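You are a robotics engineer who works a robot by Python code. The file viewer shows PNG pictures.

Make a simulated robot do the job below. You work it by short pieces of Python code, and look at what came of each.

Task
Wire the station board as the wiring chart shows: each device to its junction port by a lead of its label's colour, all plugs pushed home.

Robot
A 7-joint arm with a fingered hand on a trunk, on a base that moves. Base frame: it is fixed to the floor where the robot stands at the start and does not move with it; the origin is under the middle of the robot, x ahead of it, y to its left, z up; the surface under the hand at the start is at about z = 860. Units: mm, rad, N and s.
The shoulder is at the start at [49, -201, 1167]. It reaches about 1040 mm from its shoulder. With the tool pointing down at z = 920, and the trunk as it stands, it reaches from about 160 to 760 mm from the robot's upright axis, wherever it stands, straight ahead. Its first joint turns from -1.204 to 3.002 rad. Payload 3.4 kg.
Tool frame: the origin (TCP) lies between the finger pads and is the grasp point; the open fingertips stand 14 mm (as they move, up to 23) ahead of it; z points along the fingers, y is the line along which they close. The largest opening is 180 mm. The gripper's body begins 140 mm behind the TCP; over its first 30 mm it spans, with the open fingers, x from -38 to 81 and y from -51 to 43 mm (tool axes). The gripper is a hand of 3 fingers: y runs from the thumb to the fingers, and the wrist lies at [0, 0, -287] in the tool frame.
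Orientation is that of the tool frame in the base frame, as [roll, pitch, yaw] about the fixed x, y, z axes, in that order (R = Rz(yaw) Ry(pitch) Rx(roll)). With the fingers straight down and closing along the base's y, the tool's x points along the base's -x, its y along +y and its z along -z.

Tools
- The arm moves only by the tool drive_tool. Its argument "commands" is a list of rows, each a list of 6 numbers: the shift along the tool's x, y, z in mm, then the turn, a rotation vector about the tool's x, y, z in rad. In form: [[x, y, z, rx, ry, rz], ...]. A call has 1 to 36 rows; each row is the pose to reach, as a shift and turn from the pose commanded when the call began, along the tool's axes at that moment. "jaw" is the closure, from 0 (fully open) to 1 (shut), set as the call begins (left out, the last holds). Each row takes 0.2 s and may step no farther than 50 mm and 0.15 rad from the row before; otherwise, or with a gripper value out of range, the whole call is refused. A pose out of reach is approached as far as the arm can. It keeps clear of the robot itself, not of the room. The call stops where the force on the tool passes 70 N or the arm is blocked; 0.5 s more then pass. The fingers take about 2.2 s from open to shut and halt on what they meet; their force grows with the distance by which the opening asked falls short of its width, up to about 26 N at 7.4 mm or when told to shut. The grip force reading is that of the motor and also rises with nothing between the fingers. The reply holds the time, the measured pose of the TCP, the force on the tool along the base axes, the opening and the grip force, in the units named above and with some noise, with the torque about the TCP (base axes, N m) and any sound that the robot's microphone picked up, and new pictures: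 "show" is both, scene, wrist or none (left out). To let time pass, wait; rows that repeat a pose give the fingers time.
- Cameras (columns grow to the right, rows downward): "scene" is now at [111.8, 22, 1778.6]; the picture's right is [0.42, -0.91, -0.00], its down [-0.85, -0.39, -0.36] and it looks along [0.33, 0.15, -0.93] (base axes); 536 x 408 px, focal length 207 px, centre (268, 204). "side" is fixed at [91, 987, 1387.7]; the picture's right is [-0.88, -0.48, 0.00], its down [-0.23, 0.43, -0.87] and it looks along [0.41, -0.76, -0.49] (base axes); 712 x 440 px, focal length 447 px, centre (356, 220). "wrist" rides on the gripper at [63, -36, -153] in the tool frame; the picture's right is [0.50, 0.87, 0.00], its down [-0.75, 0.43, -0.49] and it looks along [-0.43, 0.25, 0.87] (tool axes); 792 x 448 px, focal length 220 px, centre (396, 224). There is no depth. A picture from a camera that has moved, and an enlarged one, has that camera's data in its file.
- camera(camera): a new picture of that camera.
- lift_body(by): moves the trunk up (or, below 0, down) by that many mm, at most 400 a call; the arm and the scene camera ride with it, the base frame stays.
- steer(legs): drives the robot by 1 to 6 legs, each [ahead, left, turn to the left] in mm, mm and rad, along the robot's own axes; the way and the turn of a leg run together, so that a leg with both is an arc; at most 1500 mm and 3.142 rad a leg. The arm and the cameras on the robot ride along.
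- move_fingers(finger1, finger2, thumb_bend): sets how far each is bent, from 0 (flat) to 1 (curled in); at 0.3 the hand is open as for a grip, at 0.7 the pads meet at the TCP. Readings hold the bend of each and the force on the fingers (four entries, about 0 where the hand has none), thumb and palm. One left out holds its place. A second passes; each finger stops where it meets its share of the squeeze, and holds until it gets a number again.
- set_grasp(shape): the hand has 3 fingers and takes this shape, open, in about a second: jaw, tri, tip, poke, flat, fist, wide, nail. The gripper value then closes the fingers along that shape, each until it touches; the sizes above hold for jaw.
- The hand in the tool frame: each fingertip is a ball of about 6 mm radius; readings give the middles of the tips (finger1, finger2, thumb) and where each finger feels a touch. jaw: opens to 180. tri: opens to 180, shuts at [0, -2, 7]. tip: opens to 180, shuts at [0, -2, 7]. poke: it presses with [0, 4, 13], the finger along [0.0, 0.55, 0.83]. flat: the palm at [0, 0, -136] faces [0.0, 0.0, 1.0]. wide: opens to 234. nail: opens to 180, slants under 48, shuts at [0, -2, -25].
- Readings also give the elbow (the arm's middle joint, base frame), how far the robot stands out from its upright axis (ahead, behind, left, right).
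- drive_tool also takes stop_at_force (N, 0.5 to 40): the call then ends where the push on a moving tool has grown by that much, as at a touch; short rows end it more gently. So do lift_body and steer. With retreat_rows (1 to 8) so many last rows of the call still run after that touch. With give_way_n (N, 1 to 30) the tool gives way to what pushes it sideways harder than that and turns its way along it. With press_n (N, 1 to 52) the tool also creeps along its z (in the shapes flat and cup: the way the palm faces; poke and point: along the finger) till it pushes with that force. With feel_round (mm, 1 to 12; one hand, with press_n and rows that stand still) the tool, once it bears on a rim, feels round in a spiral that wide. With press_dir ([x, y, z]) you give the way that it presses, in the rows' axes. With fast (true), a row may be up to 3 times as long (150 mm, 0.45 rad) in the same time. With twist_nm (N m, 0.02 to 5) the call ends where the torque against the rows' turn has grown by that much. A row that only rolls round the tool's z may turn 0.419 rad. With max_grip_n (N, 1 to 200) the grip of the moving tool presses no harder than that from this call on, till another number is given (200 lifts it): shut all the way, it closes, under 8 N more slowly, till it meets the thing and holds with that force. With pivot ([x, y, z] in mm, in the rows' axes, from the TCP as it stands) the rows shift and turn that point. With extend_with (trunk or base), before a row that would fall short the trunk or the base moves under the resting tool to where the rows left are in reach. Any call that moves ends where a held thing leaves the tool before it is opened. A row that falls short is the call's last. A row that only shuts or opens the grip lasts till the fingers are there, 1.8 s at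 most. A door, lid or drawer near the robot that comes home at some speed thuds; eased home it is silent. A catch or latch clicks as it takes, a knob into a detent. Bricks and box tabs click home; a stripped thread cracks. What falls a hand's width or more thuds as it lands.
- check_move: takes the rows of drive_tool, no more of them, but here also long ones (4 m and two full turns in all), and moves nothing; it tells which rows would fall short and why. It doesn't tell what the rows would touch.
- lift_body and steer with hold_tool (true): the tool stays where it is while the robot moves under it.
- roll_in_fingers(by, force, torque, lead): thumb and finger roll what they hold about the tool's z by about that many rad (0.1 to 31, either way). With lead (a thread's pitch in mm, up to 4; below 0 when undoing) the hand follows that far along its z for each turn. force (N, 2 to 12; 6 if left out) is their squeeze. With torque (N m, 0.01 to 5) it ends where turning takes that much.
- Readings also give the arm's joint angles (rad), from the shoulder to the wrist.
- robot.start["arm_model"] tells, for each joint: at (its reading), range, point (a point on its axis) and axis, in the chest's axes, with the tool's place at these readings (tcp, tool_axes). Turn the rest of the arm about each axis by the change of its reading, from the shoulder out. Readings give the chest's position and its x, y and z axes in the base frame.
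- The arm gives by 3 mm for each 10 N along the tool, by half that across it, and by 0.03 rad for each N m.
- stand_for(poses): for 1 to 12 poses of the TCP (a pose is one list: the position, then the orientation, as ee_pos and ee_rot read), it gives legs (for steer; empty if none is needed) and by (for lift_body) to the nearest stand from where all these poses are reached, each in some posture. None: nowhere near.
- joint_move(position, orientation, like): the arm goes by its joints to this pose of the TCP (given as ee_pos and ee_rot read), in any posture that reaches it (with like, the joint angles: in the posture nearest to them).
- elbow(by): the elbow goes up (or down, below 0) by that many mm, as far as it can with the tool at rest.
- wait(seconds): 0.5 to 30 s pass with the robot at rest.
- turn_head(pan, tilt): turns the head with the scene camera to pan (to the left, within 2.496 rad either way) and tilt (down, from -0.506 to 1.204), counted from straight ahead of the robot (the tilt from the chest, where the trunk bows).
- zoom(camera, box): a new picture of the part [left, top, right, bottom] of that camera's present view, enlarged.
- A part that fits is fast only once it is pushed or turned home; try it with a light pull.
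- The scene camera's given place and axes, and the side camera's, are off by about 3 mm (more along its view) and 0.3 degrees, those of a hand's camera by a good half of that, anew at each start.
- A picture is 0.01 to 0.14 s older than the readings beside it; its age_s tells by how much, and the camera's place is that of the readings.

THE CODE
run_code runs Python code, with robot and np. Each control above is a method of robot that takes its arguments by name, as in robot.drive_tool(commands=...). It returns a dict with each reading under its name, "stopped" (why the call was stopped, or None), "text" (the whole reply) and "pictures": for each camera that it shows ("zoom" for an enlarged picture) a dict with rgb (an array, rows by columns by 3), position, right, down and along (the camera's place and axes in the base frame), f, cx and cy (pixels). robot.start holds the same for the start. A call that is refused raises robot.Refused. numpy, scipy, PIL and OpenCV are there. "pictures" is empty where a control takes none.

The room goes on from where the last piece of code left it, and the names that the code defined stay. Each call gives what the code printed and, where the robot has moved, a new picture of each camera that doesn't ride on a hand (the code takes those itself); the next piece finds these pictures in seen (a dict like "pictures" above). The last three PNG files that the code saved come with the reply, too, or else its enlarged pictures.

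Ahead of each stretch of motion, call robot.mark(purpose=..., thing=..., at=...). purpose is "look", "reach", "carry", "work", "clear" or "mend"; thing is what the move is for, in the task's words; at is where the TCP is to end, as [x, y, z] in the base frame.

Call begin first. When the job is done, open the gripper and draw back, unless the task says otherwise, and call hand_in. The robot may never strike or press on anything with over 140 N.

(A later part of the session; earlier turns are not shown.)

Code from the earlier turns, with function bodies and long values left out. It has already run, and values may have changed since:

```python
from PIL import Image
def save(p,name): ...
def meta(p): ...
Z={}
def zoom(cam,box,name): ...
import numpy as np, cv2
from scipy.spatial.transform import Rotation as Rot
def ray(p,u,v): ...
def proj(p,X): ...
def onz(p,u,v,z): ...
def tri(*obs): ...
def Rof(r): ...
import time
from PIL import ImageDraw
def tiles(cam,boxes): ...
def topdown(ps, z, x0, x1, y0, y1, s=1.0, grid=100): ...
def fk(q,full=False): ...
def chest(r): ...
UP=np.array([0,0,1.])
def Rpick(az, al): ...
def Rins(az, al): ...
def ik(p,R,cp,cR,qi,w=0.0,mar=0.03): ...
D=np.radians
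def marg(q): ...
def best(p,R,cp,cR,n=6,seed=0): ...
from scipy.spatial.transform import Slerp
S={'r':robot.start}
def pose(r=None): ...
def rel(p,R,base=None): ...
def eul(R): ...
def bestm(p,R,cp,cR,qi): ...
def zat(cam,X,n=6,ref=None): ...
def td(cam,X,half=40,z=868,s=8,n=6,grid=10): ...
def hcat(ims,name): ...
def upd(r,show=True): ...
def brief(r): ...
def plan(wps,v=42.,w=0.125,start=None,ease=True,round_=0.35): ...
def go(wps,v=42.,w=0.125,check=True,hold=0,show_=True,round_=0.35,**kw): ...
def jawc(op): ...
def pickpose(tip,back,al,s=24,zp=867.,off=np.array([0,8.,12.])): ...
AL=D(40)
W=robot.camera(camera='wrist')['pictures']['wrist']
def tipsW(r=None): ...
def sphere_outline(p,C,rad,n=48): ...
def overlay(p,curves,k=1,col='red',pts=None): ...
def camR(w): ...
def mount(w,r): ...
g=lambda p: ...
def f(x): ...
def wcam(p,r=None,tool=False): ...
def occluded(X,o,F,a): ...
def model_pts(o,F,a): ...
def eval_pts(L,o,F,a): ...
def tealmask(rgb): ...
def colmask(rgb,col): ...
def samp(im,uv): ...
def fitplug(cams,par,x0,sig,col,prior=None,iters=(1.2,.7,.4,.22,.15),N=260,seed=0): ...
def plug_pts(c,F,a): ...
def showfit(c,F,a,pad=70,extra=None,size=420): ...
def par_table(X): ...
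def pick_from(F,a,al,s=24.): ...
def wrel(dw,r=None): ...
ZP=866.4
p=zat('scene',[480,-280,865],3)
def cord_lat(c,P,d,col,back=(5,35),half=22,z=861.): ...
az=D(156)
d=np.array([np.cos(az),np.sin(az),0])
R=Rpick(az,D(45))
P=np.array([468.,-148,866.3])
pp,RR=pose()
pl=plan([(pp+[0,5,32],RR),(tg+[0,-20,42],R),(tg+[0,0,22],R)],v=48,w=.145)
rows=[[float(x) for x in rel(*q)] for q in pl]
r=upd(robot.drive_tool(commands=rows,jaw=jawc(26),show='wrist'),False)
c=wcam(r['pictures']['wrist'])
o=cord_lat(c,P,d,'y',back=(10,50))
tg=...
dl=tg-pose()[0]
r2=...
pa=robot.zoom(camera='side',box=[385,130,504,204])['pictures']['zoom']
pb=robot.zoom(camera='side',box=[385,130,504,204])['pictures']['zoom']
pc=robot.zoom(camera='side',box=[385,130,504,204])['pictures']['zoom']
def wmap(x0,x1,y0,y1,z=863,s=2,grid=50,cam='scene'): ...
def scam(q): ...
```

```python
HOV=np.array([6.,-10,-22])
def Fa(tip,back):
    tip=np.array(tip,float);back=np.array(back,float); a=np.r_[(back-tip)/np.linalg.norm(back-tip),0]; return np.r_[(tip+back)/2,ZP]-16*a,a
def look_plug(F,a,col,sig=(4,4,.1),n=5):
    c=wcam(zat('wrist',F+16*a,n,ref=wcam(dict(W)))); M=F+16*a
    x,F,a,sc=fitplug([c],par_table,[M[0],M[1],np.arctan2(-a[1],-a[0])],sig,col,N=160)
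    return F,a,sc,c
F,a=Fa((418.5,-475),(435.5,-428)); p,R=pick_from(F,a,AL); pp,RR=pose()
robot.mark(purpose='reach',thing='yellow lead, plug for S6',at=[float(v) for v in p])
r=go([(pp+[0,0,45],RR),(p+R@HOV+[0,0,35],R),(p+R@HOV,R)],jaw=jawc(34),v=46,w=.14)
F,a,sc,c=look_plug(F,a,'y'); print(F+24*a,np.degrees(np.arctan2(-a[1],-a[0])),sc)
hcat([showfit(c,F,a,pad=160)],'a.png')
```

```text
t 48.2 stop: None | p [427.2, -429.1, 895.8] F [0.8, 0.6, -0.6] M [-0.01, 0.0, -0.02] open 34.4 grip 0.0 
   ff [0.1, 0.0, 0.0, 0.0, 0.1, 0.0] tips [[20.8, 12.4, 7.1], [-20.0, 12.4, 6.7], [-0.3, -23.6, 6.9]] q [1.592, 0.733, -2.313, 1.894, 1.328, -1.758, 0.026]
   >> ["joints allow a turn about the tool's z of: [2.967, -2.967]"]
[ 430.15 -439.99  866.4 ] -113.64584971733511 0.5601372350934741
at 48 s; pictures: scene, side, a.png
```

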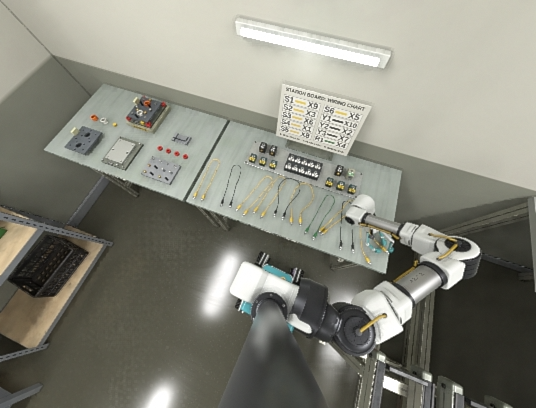

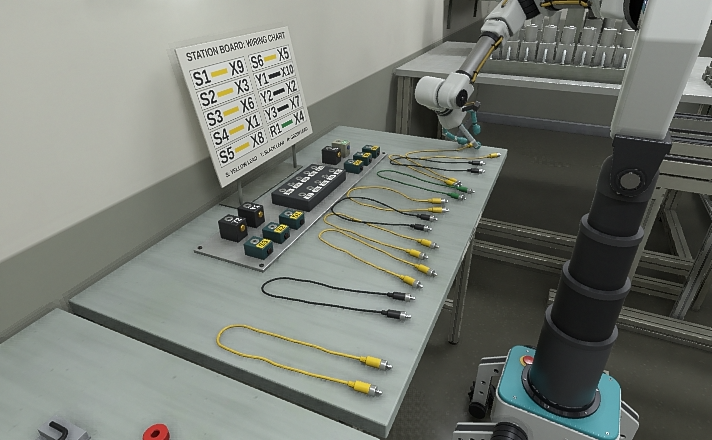

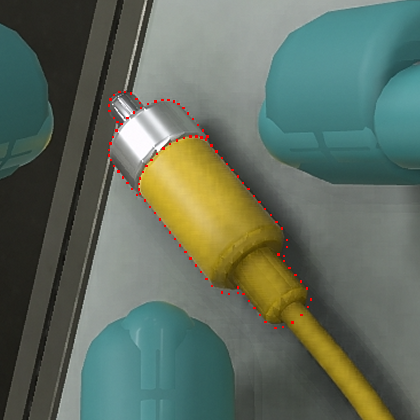

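```python
def rows_to(pts,R):
    return [[float(x) for x in rel(q,R)] for q in pts]
def descend(p,R,op=24,f=1.5):
    pp,RR=pose(); m=p+R@np.array([0,-4,-6.])
    pts=[pp+(m-pp)*k for k in(.25,.5,.75,1)]+[m+(p-m)*k for k in(.45,.7,.9)]+[p-UP*k for k in(.5,1.5,2.5,3.5)]
    Rs=Slerp([0,1],Rot.from_matrix([RR,R]))([.3,.6,.85]+[1]*8).as_matrix()
    return upd(robot.drive_tool(commands=[[float(x) for x in rel(q,Q)] for q,Q in zip(pts,Rs)],jaw=jawc(op),stop_at_force=f))
p,R=pick_from(F,a,AL); print(p)
r=descend(p,R); print(tipsW())
c1=zat('wrist',F+16*a,6,ref=wcam(dict(W)))
r=upd(robot.move_fingers(finger1=0.71,finger2=0.71)); print(tipsW(),r['bend'])
c2=zat('wrist',F+16*a,6,ref=wcam(dict(W)))
hcat([Image.fromarray(c1['rgb']),Image.fromarray(c2['rgb'])],'a.png')
```

```text
[ 430.61 -438.93  877.16]
t 52.3 stop: stopped in row 10: the force on the tool changed by as much as was asked; the commanded pose now lies on the row's line, as far along as the tool got | p [429.5, -438.8, 877.2] F [-0.2, 0.9, 2.2] M [-0.04, -0.03, -0.01] open 25.4 grip 0.0 
   ff [1.1, 0.7, 0.1, 0.1, 0.0, 0.0] tips [[15.2, 8.3, 6.4], [-16.4, 9.5, 7.1], [-0.2, -18.8, 7.0]] q [1.552, 0.728, -2.304, 1.815, 1.335, -1.73, 0.021]
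   >> ['touch: [[13.2, 10.1, 13.7], [-14.3, 11.8, 13.9], -]', "joints allow a turn about the tool's z of: [2.967, -2.967]", "stopped in row 10: the force on the tool changed by as much as was asked; the commanded pose now lies on the row's line, as far along as the tool got"]
[[ 415.74 -432.45  866.65]
 [ 444.9  -444.65  865.44]
 [ 422.79 -454.9   887.1 ]]
t 53.3 stop: None | p [429.1, -439.2, 879.5] F [0.2, -0.1, 2.0] M [-0.02, 0.05, 0.02] open 16.3 grip 11.5 
   ff [12.6, 10.2, 0.0, 0.0, 0.0, 0.0] tips [[18.4, 5.7, 10.1], [0.7, -1.7, 3.8], [-0.2, -18.8, 7.0]] q [1.552, 0.728, -2.304, 1.815, 1.335, -1.73, 0.019]
   >> ['mean force: [0.15, 0.0, 0.76]', 'touch: [[16.5, 5.4, 10.6], [3.3, 0.3, 8.2], -]']
[[ 410.63 -435.74  868.55]
 [ 426.89 -442.61  878.36]
 [ 422.39 -455.3   889.4 ]] [0.64, 0.72, 0.64]
at 53 s; pictures: scene, side, a.png
```

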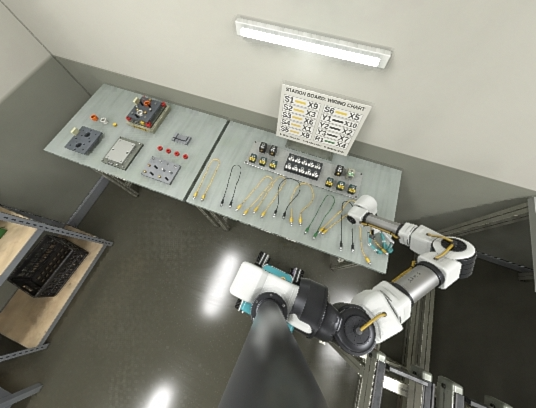

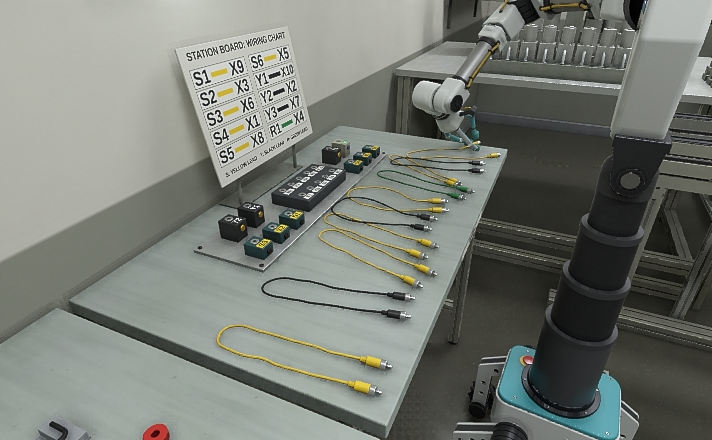

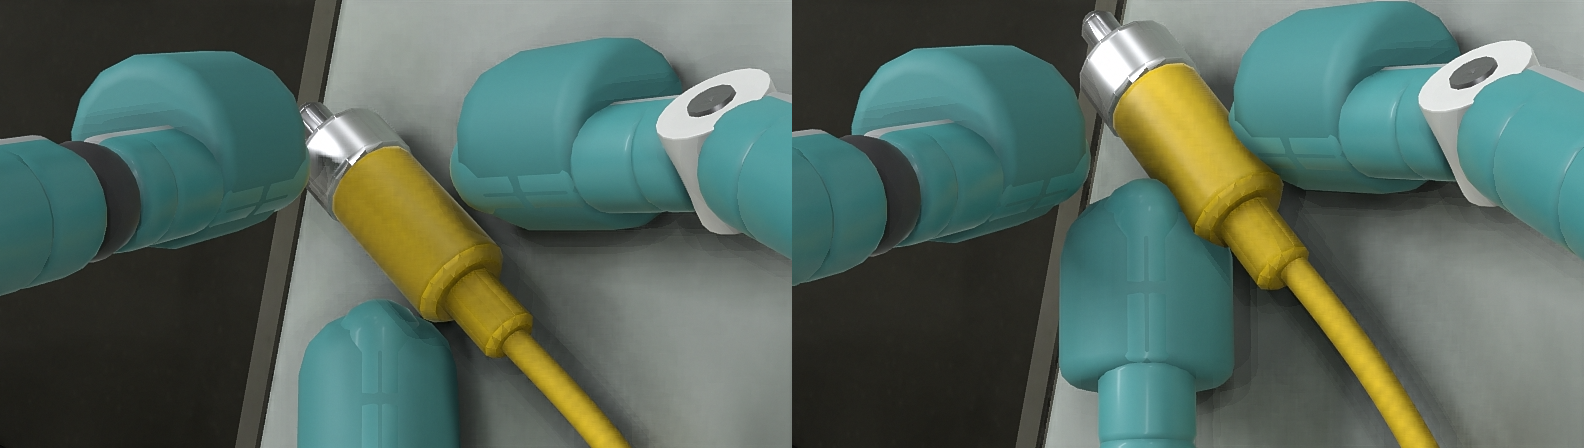

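```python
robot.mark(purpose='carry',thing='yellow lead, plug for S6',at=[683.,-192.,925.])
r=upd(robot.drive_tool(commands=[wrel([0,0,6]),wrel([4,6,22]),wrel([12,18,45]),wrel([16,24,55])])); print(r['bend'])
c2=zat('wrist',[0,0,10],6,ref=wcam(dict(W),tool=True)); save(c2,'a.png')
save(zat('scene',pose()[0],6),'b.png')
```

```text
t 54.8 stop: None | p [446.8, -416.8, 932.6] F [0.3, -1.0, 0.4] M [0.02, -0.02, 0.0] open 19.5 grip 8.5 
   ff [8.5, 8.9, 0.1, 0.0, 0.0, 0.0] tips [[21.3, 7.5, 11.1], [1.2, 0.0, 4.0], [-0.2, -18.8, 7.0]] q [1.632, 0.719, -2.241, 1.861, 1.412, -1.827, 0.014]
   >> ['touch: [[17.5, 7.1, 10.1], [4.7, 3.5, 8.9], -]', "joints allow a turn about the tool's z of: [2.967, -2.967]"]
[0.62, 0.72, 0.64]
at 55 s; pictures: scene, side, a.png, b.png
```

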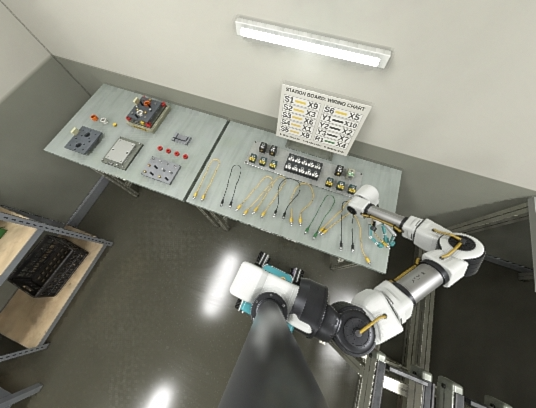

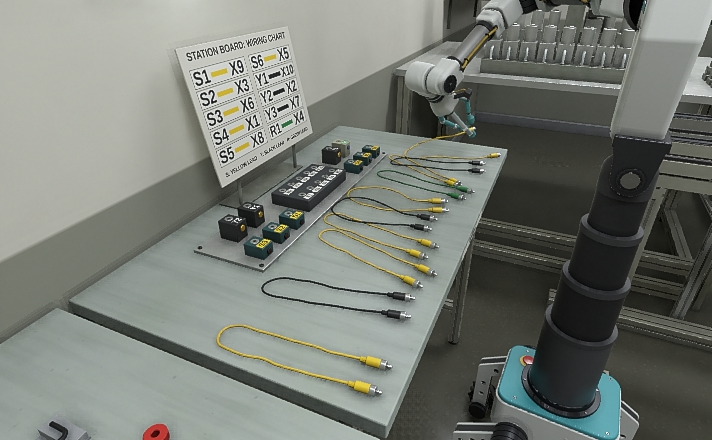

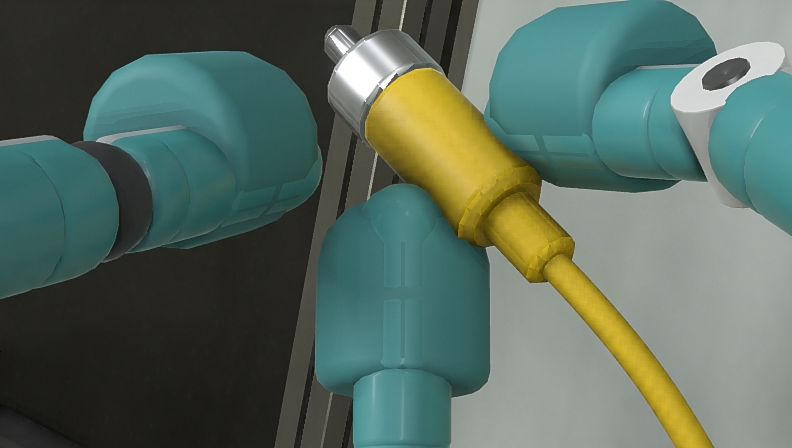

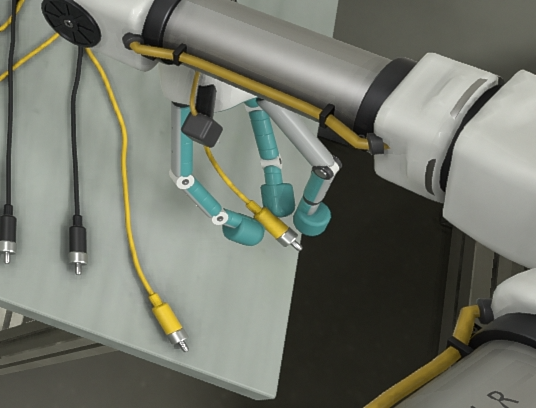

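```python
def par_hand(X):
    a=-np.stack([np.sin(X[:,3]),-np.cos(X[:,3])*np.sin(X[:,4]),np.cos(X[:,3])*np.cos(X[:,4])],1); return X[:,:3]-24*a,a
def hand_prior(T,wt=0.02):
    T=np.array(T); mid=(T[0]+T[1])/2
    def pr(X,F,a):
        v=mid-F; d=np.linalg.norm(v-(v*a).sum(1)[:,None]*a,axis=1); return wt*d**2
    return pr
def fit_hand(col,x0=None,c=None,sig=(2,2,2,.12,.15),wt=0.02,al=None):
    T=np.array(S['r']['fingertips']); mid=(T[0]+T[1])/2
    if c is None: c=wcam(zat('wrist',mid+[0,-5,8],4,ref=wcam(dict(W),tool=True)),tool=True)
    if x0 is None: x0=[*mid,0,AL if al is None else al]
    x,F,a,sc=fitplug([c],par_hand,x0,sig,col,prior=hand_prior(T,wt),N=220)
    v=mid-F; print('hand fit',x[:3],'yaw/al',np.degrees(x[3:]),'s_pinch %.1f off %.2f sc %.2f'%(v@a,np.linalg.norm(v-(v@a)*a),sc),'tip',F-10*a)
    return x,F,a,c
ims=[]
for wt in (0.03,0.0):
    xh,Fh,ah,c=fit_hand('y',wt=wt); ims.append(showfit(c,Fh,ah,size=600))
hcat(ims,'a.png')
zoom('scene',[270,135,390,215],'sk')
```

```text
hand fit [11.31  4.22  7.2 ] yaw/al [-0.74 36.58] s_pinch 23.4 off 0.18 sc 0.59 tip [ 10.87 -16.04  34.5 ]
hand fit [ 9.1   6.22 13.98] yaw/al [ 1.58 43.03] s_pinch 27.0 off 6.58 sc 0.64 tip [ 10.04 -16.98  38.83]
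at 55 s; pictures: a.png, sk.png
```

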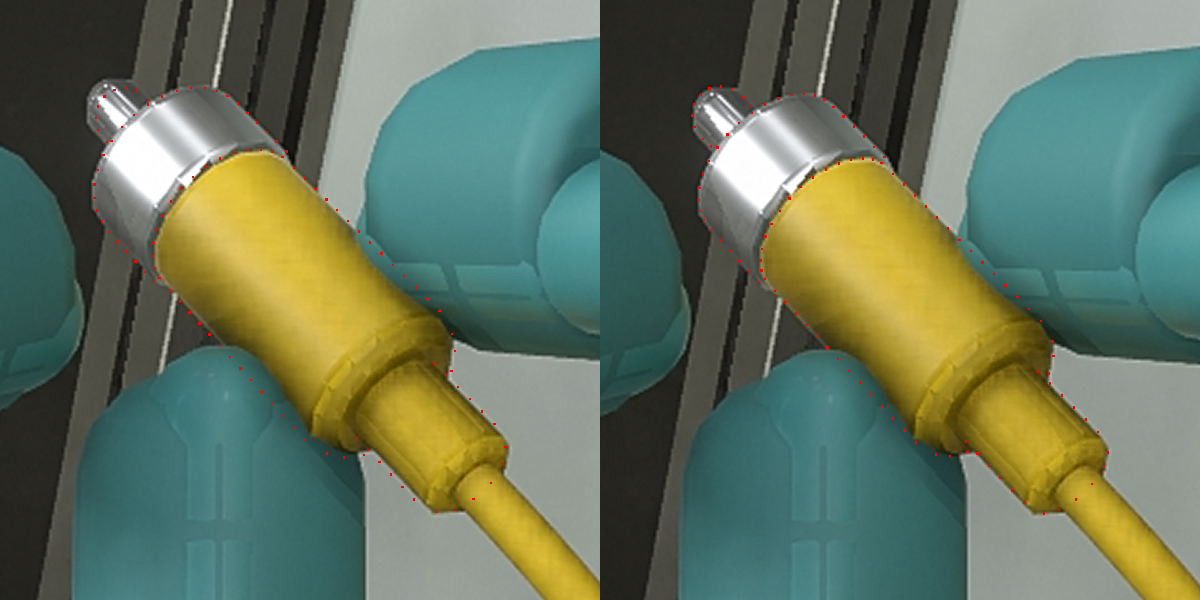

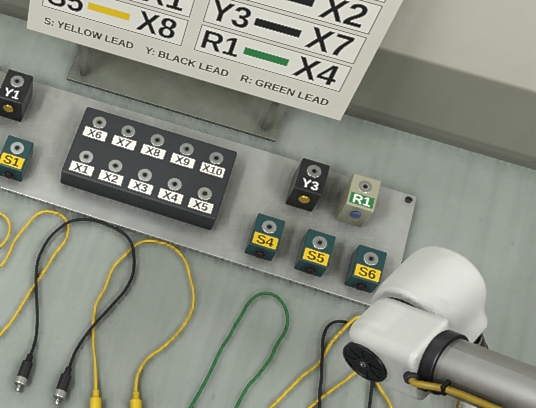

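```python
def unroll(c,F,a,k=14):
    v=c['position']-(F+15*a); e1=v-(v@a)*a; e1/=np.linalg.norm(e1); e2=np.cross(a,e1)
    ss=np.arange(-14,46,1/k); ts=np.arange(-11,11,1/k); uv=proj(c,F+ss[None,:,None]*a+ts[:,None,None]*e2).astype(np.float32)
    im=Image.fromarray(cv2.remap(np.ascontiguousarray(c['rgb']),uv[...,0]-.5,uv[...,1]-.5,cv2.INTER_CUBIC)); d=ImageDraw.Draw(im)
    for s in range(-10,46,5): d.line([(s+14)*k,0,(s+14)*k,12],fill='red'); d.text(((s+14)*k+2,12),str(s),fill='red')
    for t in range(-10,11,1): d.line([0,(t+11)*k,12 if t%5==0 else 6,(t+11)*k],fill='red')
    print('view angle',np.degrees(np.arccos(v@a/np.linalg.norm(v))))
    return im
ims=[]
c=Z['pw']; x,F1,a1,sc=fitplug([c],par_table,[341,201,D(173)],[2,2,.05],'y'); ims.append(unroll(c,F1,a1))
c=zat('side',[290,548,866],6); x,F1,a1,sc=fitplug([c],par_table,[291,549,D(184)],[3,3,.08],'y'); ims.append(unroll(c,F1,a1))
c=zat('side',[385,42,866],6); x,F1,a1,sc=fitplug([c],par_table,[372,46,D(201)],[3,3,.08],'y'); ims.append(unroll(c,F1,a1))
o=Image.new('RGB',(ims[0].size[0],ims[0].size[1]*3))
for i,m in enumerate(ims): o.paste(m,(0,i*m.size[1]))
o.save('a.png')
```

```text
view angle 92.38205074600609
view angle 104.33076646559368
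view angle 83.80806411045657
at 55 s; pictures: a.png
```

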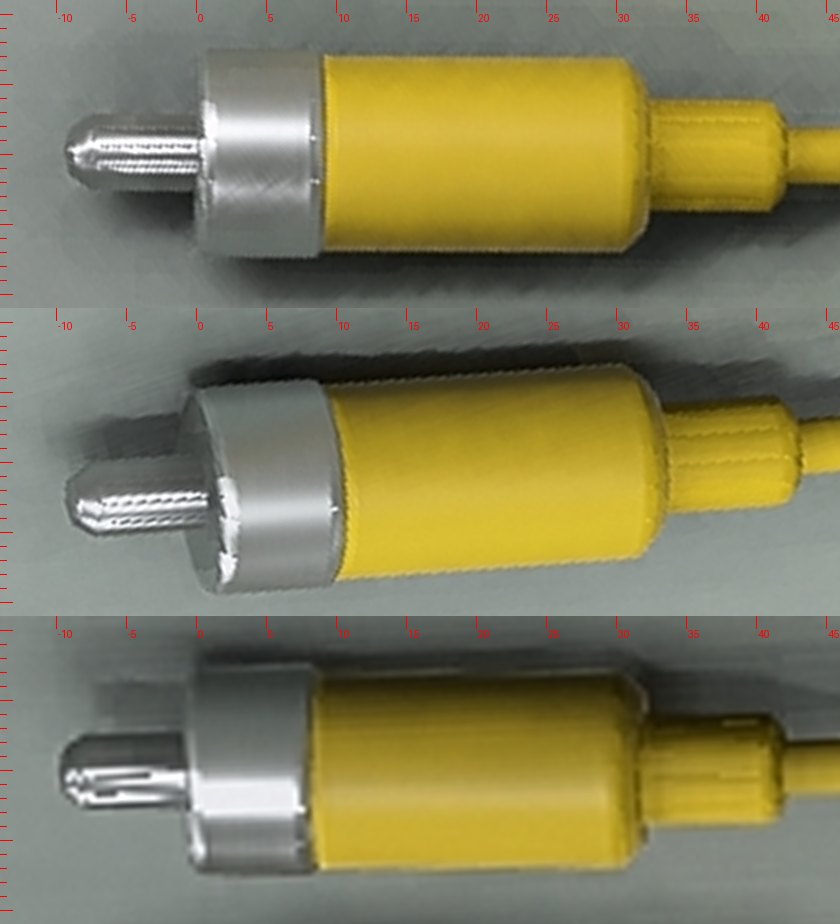

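```python
RB,RC,RRl,RP=6.85,7.25,3.85,2.55
SECT=[(-7,0,RP),(0,9,RC),(9,31,RB),(31,41.5,RRl)]
def model_pts(o,F,a):
    L=[]
    for s0,s1,r0,n in [(-6.5,-1,RP,8),(0.8,8.2,RC,8),(10,30,RB,14),(33,40.5,RRl,8)]:
        for s in np.linspace(s0,s1,n):
            for sg in(-1,1): L.append((s,r0,sg*np.pi/2,0))
    back=(o-F-15*a)@a>0
    for th in np.linspace(-1.4,1.4,16): L.append((9,RB if back else RC,th,1)); L.append((0.35,RC-.05,th+(0 if back else np.pi),1))
    for th in np.linspace(-1.4,1.4,12): L.append((30.7,RB-.05,th+(np.pi if back else 0),1))
    for th in np.linspace(-1.2,1.2,6): L.append((41.2,RRl-.05,th+(np.pi if back else 0),1))
    for th in np.linspace(-1.2,1.2,9): L.append((-7,2.5,th,2))
    L=np.array(L); X,_=eval_pts(L,o,F[None],a[None]); oc=occluded(X[0],o,F,a)
    return L[~oc]
_ev=eval_pts
def eval_pts(L,o,F,a):
    X,Tn=_ev(L,o,F,a); return X+(L[:,3]==2)[None,:,None]*0.5*a[:,None],Tn
print(S['r'].get('touch'))
def grip_mid():
    r=S['r']; T=np.array(r['fingertips']); mid=(T[0]+T[1])/2; t=r.get('touch')
    if t and t[0] is not None and t[1] is not None and len(t[0])==3 and len(t[1])==3: mid=(mid+np.array(t[0],float)+np.array(t[1],float))/3
    return mid
def fit_hand(col,x0=None,c=None,sig=(2,2,2,.12,.15),wt=0.003,al=None,seed=0):
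    mid=grip_mid()
    if c is None: c=wcam(zat('wrist',mid+[0,-5,8],4,ref=wcam(dict(W),tool=True)),tool=True)
    if x0 is None: x0=[*mid,0,AL if al is None else al]
    x,F,a,sc=fitplug([c],par_hand,x0,sig,col,prior=hand_prior([mid,mid],wt),N=220,seed=seed)
    v=mid-F; print('hand fit',x[:3],'yaw/al',np.degrees(x[3:]),'s_pinch %.1f off %.2f sc %.2f'%(v@a,np.linalg.norm(v-(v@a)*a),sc),'tip',F-9.5*a)
    return x,F,a,c
ims=[]
for wt,sd in ((0.01,0),(0.003,1),(0.0,2)):
    xh,Fh,ah,c=fit_hand('y',wt=wt,seed=sd); ims.append(showfit(c,Fh,ah,size=480))
hcat(ims,'a.png')
for n,a_,b_ in [('S4',('w1',496,272),('b',517,106)),('S5',('w1',366,227),('b',543,84)),('S6',('w1',226,178),('b',569,63)),('Y3',('w1',414,382),('b',454,68)),('R1',('w1',284,341),('b',480,48))]:
    pass
zoom('side',[285,125,404,199],'s4')
```

```text
[[17.5, 7.1, 10.1], [4.7, 3.5, 8.9], None]
hand fit [10.73  5.05  8.82] yaw/al [ 1.28 42.02] s_pinch 23.8 off 0.46 sc 0.65 tip [ 11.47 -17.37  33.7 ]
hand fit [10.65  5.1   9.03] yaw/al [ 1.33 42.1 ] s_pinch 23.9 off 0.61 sc 0.65 tip [ 11.43 -17.35  33.88]
hand fit [10.58  5.17  9.31] yaw/al [ 1.36 42.11] s_pinch 24.1 off 0.83 sc 0.64 tip [ 11.37 -17.29  34.15]
at 55 s; pictures: a.png, s4.png
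```

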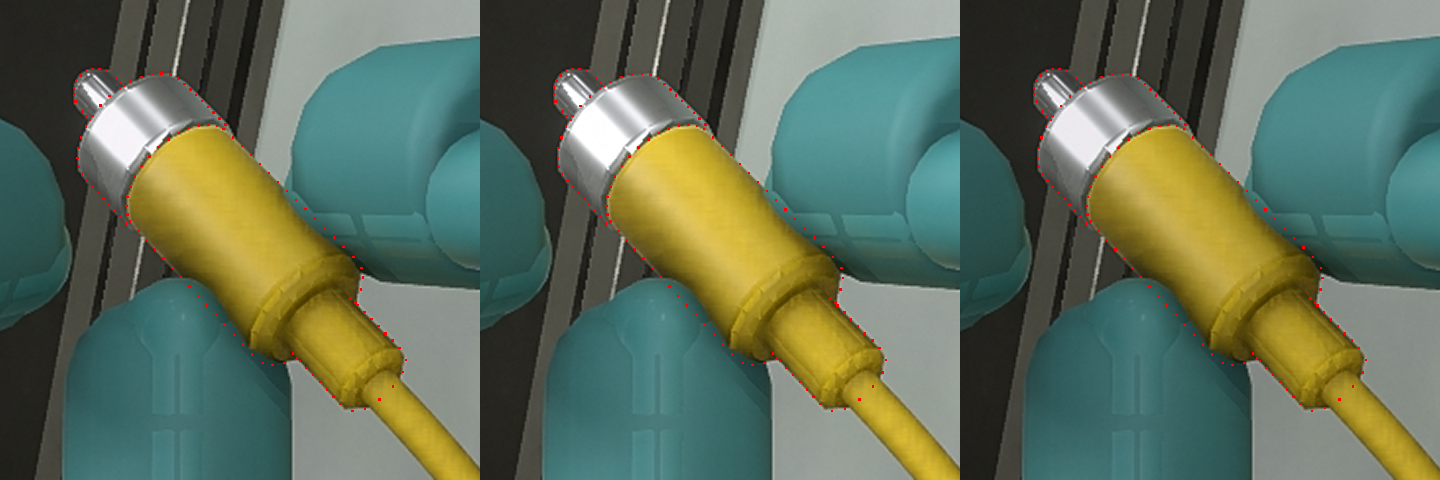

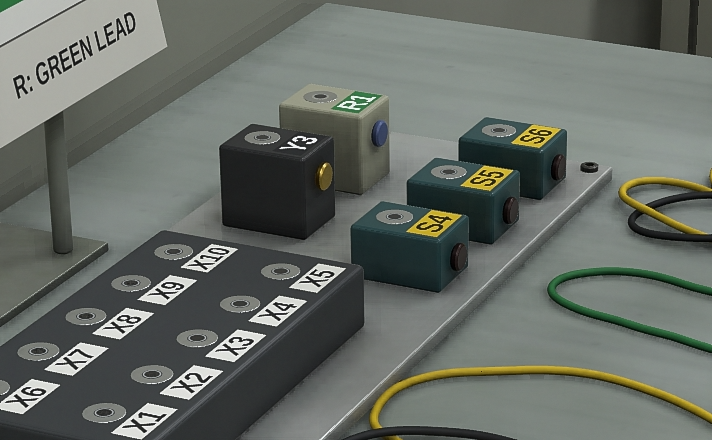

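```python
st=robot.start
w1=wcam(Z['w1'],st); w2=wcam(Z['w2'],st)
obs={'S4':((w1,496,272),(Z['s4'],394,216)),'S5':((w1,366,227),(Z['s4'],449,171.5)),'S6':((w1,226,178),(Z['s4'],499,130)),'Y3':((w1,414,382),(Z['s4'],262,137)),'R1':((w1,284,341),(Z['s4'],321,96)),
'X1':((w2,311,200),(Z['s2'],282,264)),'X2':((w2,240,176),(Z['s2'],330,225.5)),'X3':((w2,166,150),(Z['s2'],375,189)),'X6':((w2,286,266),(Z['s2'],166,239)),'X7':((w2,217,244),(Z['s2'],217,202)),'X8':((w2,146,221),(Z['s2'],264,167)),
'S1':((w2,472,229),(Z['s3'],497,108)),'S2':((w2,575,265),(Z['s3'],402,187)),'S3':((w2,672,299),(Z['s3'],297,274)),'Y1':((w2,466,361),(Z['s3'],253,63)),'Y2':((w2,564,391),(Z['s3'],143,140))}
SK={}
for k,v in obs.items():
    X,e=tri(*v); SK[k]=X; print(k,X,e)
u=(SK['X3']-SK['X1']+SK['X8']-SK['X6'])/4; u[2]=0; u*=40/np.linalg.norm(u)
SK['X4']=SK['X2']+2*u;SK['X5']=SK['X2']+3*u;SK['X9']=SK['X7']+2*u;SK['X10']=SK['X7']+3*u
print(u)
```

```text
S4 [673.71 -62.45 898.48] [2.33, 2.33]
S5 [ 676.89 -124.68  899.76] [2.03, 2.03]
S6 [ 680.54 -187.12  900.69] [2.09, 2.09]
Y3 [763.53 -87.9  913.91] [2.64, 2.64]
R1 [ 766.88 -152.22  914.71] [2.66, 2.66]
X1 [674.19 184.29 899.93] [1.99, 1.99]
X2 [676.52 145.07 900.55] [1.95, 1.95]
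X3 [679.03 105.59 900.78] [2.21, 2.21]
X6 [729.87 188.52 900.02] [2.26, 2.26]
X7 [732.49 148.52 900.24] [2.14, 2.14]
X8 [735.43 108.77 900.26] [2.26, 2.26]
S1 [652.83 271.87 895.48] [1.74, 1.74]
S2 [648.38 336.81 895.11] [1.64, 1.64]
S3 [643.76 401.57 895.02] [1.54, 1.54]
Y1 [738.53 310.12 911.04] [1.81, 1.81]
Y2 [734.01 375.84 910.71] [2.0, 2.0]
[  2.62 -39.91   0.  ]
at 55 s; pictures: none, as the robot has not moved
```

```python
def Rup(a_tool,az):
    """tool orientation that stands the plug upright, thumb side toward azimuth az"""
    a=np.array(a_tool)/np.linalg.norm(a_tool); xt=np.array([1.,0,0]); xt=xt-(xt@a)*a; xt/=np.linalg.norm(xt)
    xw=np.array([np.sin(az),-np.cos(az),0]); return np.stack([xw,np.cross(UP,xw),UP],1)@np.stack([xt,np.cross(a,xt),a],1).T
def over(sk,Fh,ah,az,gap):
    R=Rup(ah,az); return np.array(sk)+UP*gap-R@(Fh-9.5*ah),R
p,R=over(SK['S6'],Fh,ah,D(184),14); print(p,eul(R),eul(Rins(D(184),D(42))))
pp,RR=pose(); Rm=Slerp([0,1],Rot.from_matrix([RR,R]))([.6,.95]).as_matrix()
r=go([((pp+p)/2+[0,0,55],Rm[0]),(p+[-12,-8,32],Rm[1]),(p,R)],v=36,w=.12)
c=wcam(zat('wrist',Fh-10*ah,3,ref=wcam(dict(W),tool=True)),tool=True); save(c,'a.png')
save(zat('side',p,4),'b.png')
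```

```text
[ 671.22 -198.29  951.87] [2.41 0.02 1.64] [2.41 0.   1.64]
t 59.1 stop: None | p [672.5, -198.7, 950.5] F [-1.4, -1.0, 0.0] M [0.0, -0.02, 0.0] open 17.9 grip 6.3 
   ff [5.9, 6.2, 0.0, 0.1, 0.0, 0.0] tips [[11.5, 12.0, 8.8], [16.5, -5.7, -4.3], [-0.2, -18.8, 7.0]] q [1.361, 0.911, -1.904, 1.988, 0.41, -0.99, 1.491]
   >> ['touch: [[16.7, 12.1, -0.9], [14.8, -1.0, -3.9], -]', "joints allow a turn about the tool's z of: [3.316, -4.887]"]
at 60 s; pictures: scene, side, a.png, b.png
```

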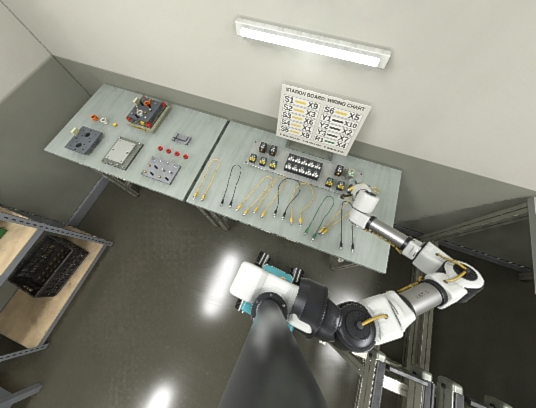

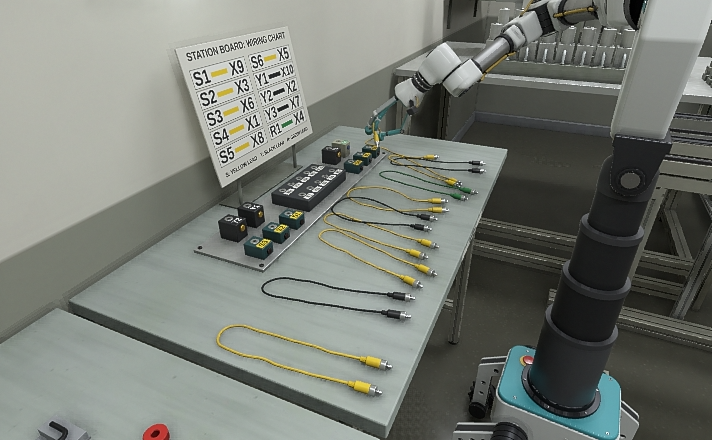

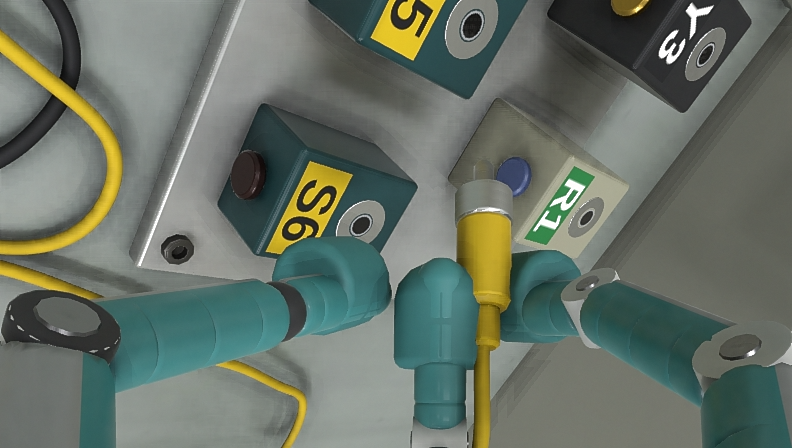

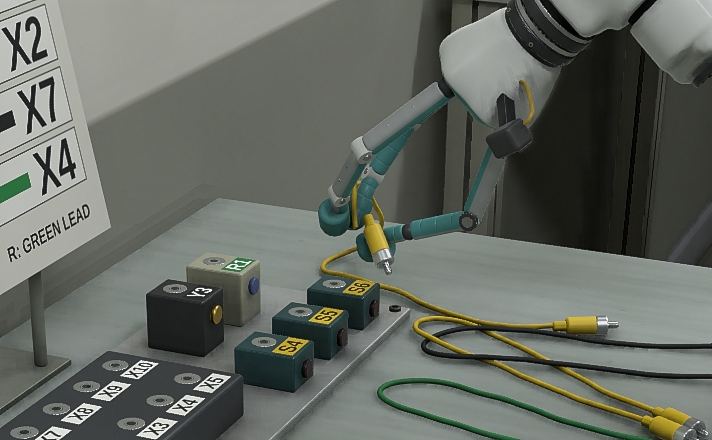

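```python
def grip_mid():
    r=S['r']; T=np.array(r['fingertips']); mid=(T[0]+T[1])/2; t=r.get('touch')
    if t and t[0] is not None and t[1] is not None: mid=(np.array(t[0],float)+np.array(t[1],float))/2
    return mid
TC=wcam(dict(W),tool=True)
c=wcam(zat('wrist',[15,5,10],4,ref=TC),tool=True)
ims=[]
for sd in (0,1):
    xh,Fh,ah,c=fit_hand('y',x0=[17,5,4,D(10),D(5)],c=c,sig=(3,3,4,.2,.2),seed=sd); ims.append(showfit(c,Fh,ah,size=420))
pp,RR=pose(); cs=zat('side',pp,6); ims.append(showfit(cs,pp+RR@Fh,RR@ah)); print(RR@ah)
hcat(ims,'a.png')
cw=wcam(zat('wrist',RR.T@(SK['S6']-pp),6,ref=TC))
topdown([cw],896,SK['S6'][0]-20,SK['S6'][0]+20,SK['S6'][1]-20,SK['S6'][1]+20,14,grid=5).save('b.png')
```

```text
hand fit [11.11  4.38 11.85] yaw/al [-23.02  -0.16] s_pinch 38.9 off 1.77 sc 0.40 tip [-2.    4.47 42.68]
hand fit [12.69  4.35  5.4 ] yaw/al [-27.58   7.21] s_pinch 32.4 off 0.96 sc 0.37 tip [-2.82  0.63 34.86]
[-0.54  0.44  0.72]
at 60 s; pictures: a.png, b.png
```

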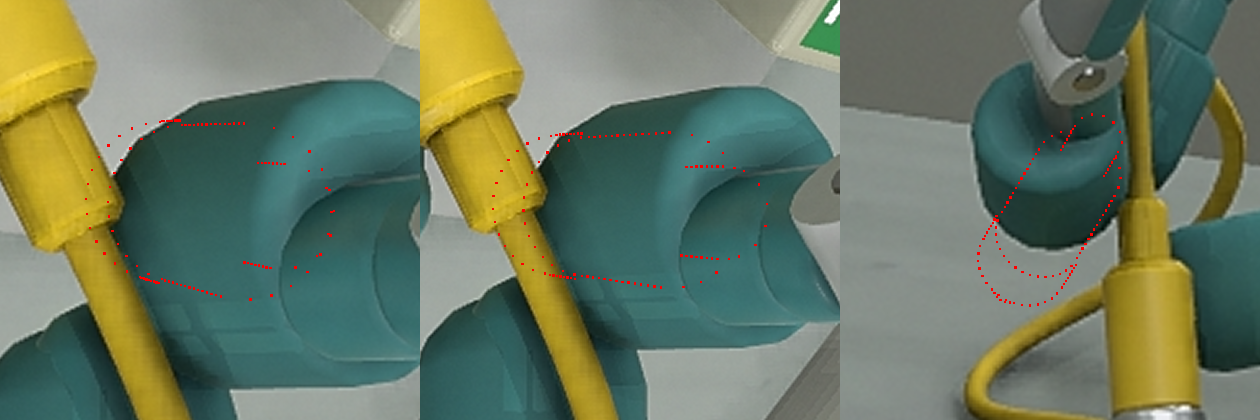

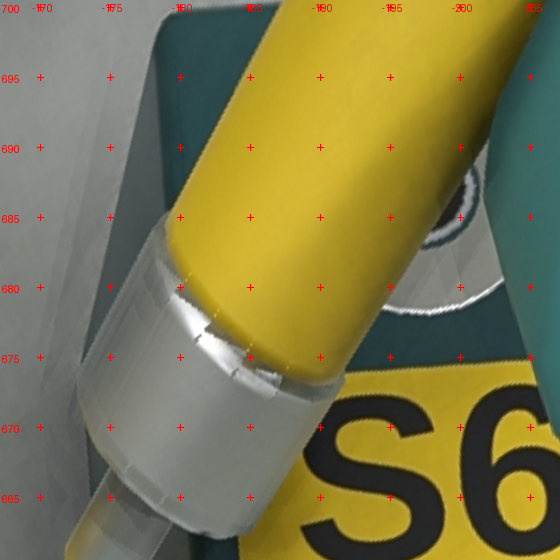

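```python
save(zat('wrist',[5,0,10],2.5,ref=TC),'a.png'); save(zat('side',pp+[0,0,10],5),'b.png'); save(zat('scene',pp,6),'c.png')
```

```text
at 60 s; pictures: a.png, b.png, c.png
```

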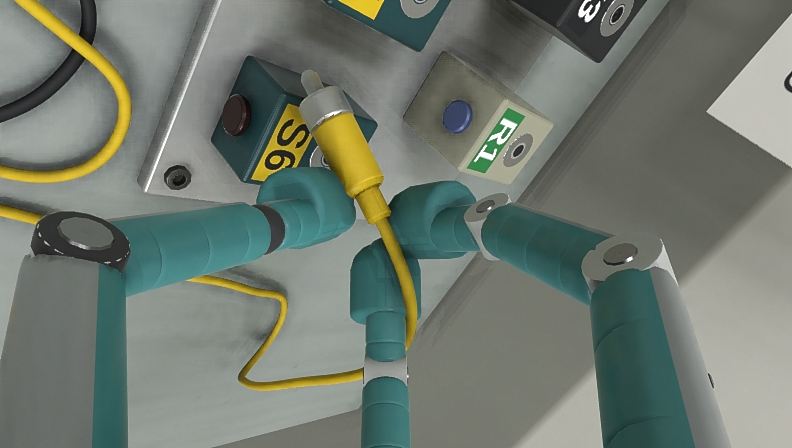

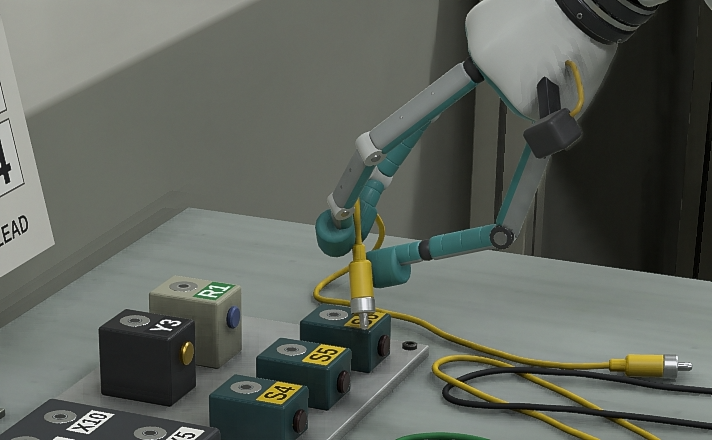

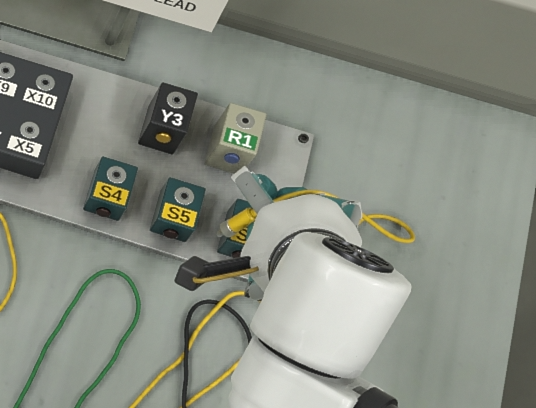

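```python
cw=wcam(zat('wrist',[5,0,10],2.5,ref=TC)); cs=zat('side',pp+[0,0,10],5)
tip,e=tri((cw,307,72),(cs,364,330)); back,e2=tri((cw,380,220),(cs,359,242)); print(tip,e,back,e2,np.linalg.norm(tip-back),(back-tip)/np.linalg.norm(back-tip))
wmap(300,820,-500,-60,s=1.8).save('a.png')
```

```text
[ 653.42 -171.51  901.85] [0.25, 0.25] [ 666.77 -191.12  947.8 ] [1.84, 1.84] 51.70559039686595 [ 0.26 -0.38  0.89]
at 60 s; pictures: a.png
```

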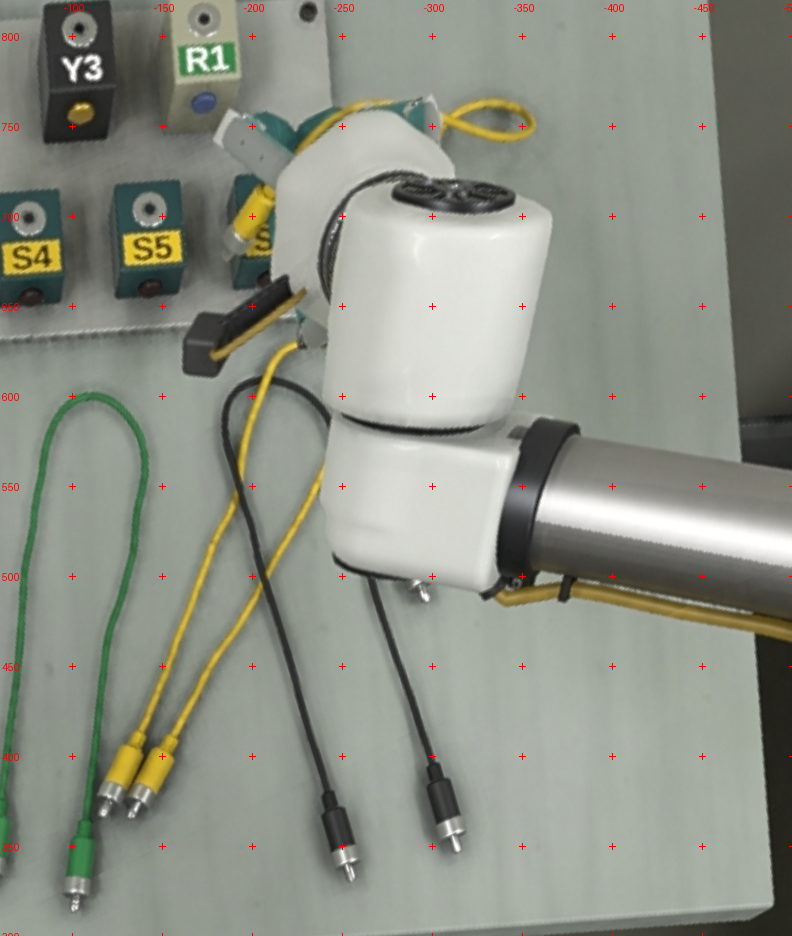

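```python
pp,RR=pose()
robot.mark(purpose='mend',thing='yellow lead, slipped plug laid down',at=[590.,-410.,891.])
r=go([(pp+[-5,-15,22],RR),(np.array([570,-390,965.]),RR),(np.array([560,-400,915.]),RR)],v=30)
c1=zat('side',pose()[0],5)
r=go([(np.array([575,-404,898.]),RR),(np.array([598,-410,891.]),RR)],v=10)
c2=zat('side',pose()[0],5)
hcat([Image.fromarray(c1['rgb']),Image.fromarray(c2['rgb'])],'a.png'); save(zat('wrist',[5,0,10],2.5,ref=TC),'b.png')
```

```text
t 62.8 stop: None | p [558.1, -399.5, 915.7] F [-0.1, -0.4, 0.1] M [0.0, 0.01, 0.0] open 6.9 grip 0.1 
   ff [0.0, 0.0, 0.0, 0.0, 0.1, 0.1] tips [[5.3, 3.6, 6.5], [-5.7, 2.1, 6.2], [-0.2, -18.8, 7.0]] q [1.225, 1.442, -1.941, 2.089, 0.199, -0.616, 1.389]
   >> ["joints allow a turn about the tool's z of: [1.571, -4.538]"]
t 64.6 stop: None | p [598.5, -409.2, 892.8] F [-0.1, 0.1, -0.1] M [0.02, 0.01, -0.01] open 6.9 grip 0.0 
   ff [0.0, 0.0, 0.0, 0.1, 0.1, 0.1] tips [[5.3, 3.6, 6.5], [-3.6, 2.1, 6.9], [-0.2, -18.8, 7.0]] q [1.251, 1.337, -1.977, 1.925, 0.23, -0.545, 1.398]
   >> ["joints allow a turn about the tool's z of: [1.745, -4.712]"]
at 65 s; pictures: scene, side, a.png, b.png
```

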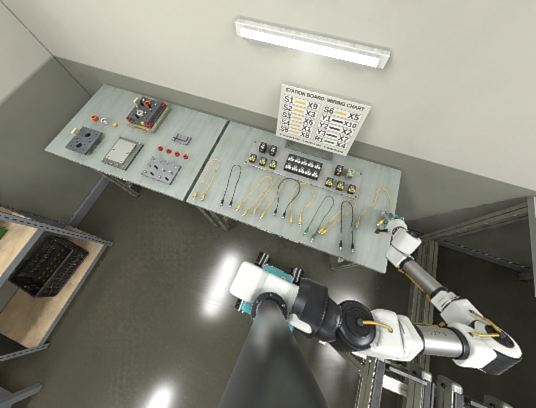

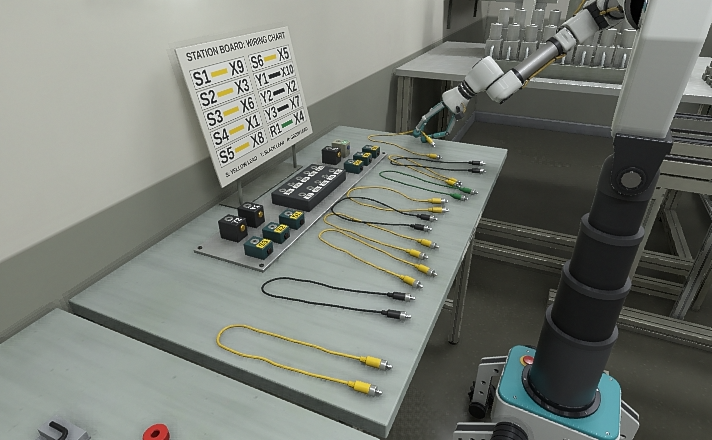

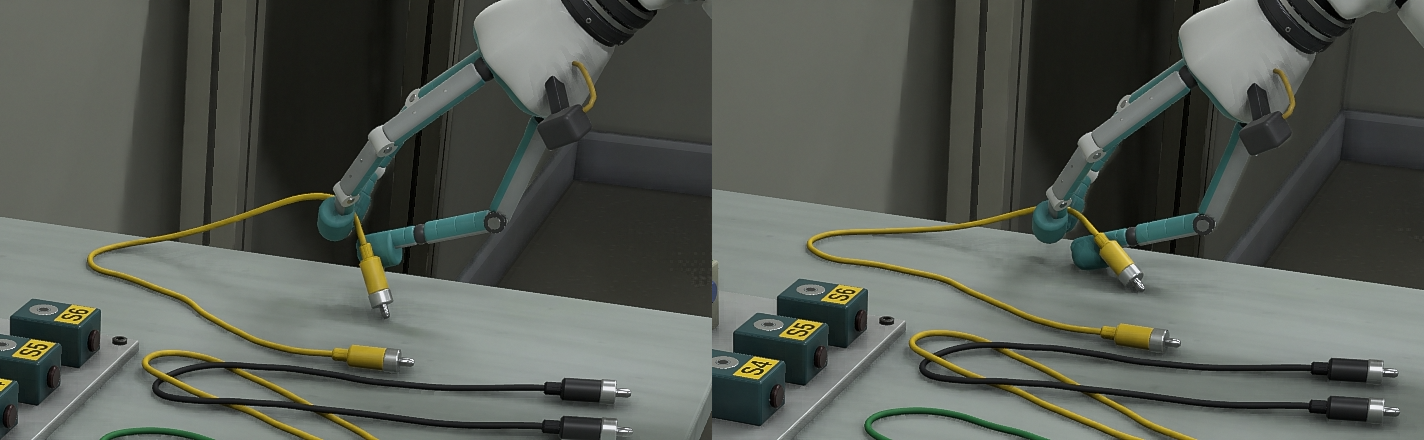

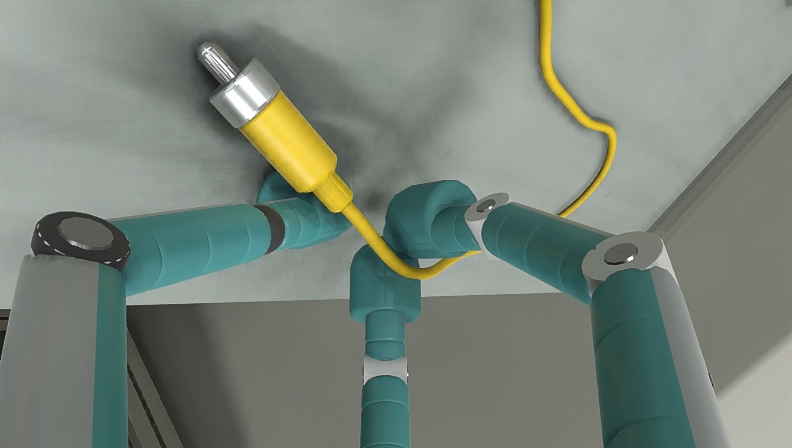

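```python
print(S['r']['elbow'])
r=upd(robot.move_fingers(finger1=0.63,finger2=0.63))
c1=zat('side',pose()[0],5)
pp,RR=pose()
r=go([(pp+[-8,-6,50],RR)],v=25)
c2=zat('side',pp,5)
hcat([Image.fromarray(c1['rgb']),Image.fromarray(c2['rgb'])],'a.png'); save(zat('wrist',[5,0,10],2,ref=TC),'b.png')
```

```text
[130.7, -566.4, 1286.6]
t 65.5 stop: None | p [598.7, -409.0, 892.9] F [0.4, -1.0, -0.6] M [0.01, -0.01, -0.02] open 20.7 grip 0.0 
   ff [0.1, 0.0, 0.1, 0.0, 0.0, 0.0] tips [[19.3, 11.5, 6.9], [-18.4, 11.8, 6.7], [-0.2, -18.8, 7.0]] q [1.251, 1.337, -1.977, 1.925, 0.23, -0.545, 1.398]
   >> ['mean force: [0.16, -0.02, -0.14]']
t 66.9 stop: None | p [591.0, -415.8, 942.0] F [-0.8, 1.1, 0.0] M [0.0, 0.0, -0.01] open 20.6 grip 0.2 
   ff [0.0, 0.0, 0.1, 0.0, 0.0, 0.1] tips [[19.3, 11.5, 6.9], [-18.4, 11.8, 6.7], [-0.2, -18.8, 7.0]] q [1.342, 1.421, -1.958, 2.044, 0.4, -0.611, 1.232]
   >> ["joints allow a turn about the tool's z of: [1.745, -4.363]"]
at 67 s; pictures: scene, side, a.png, b.png
```

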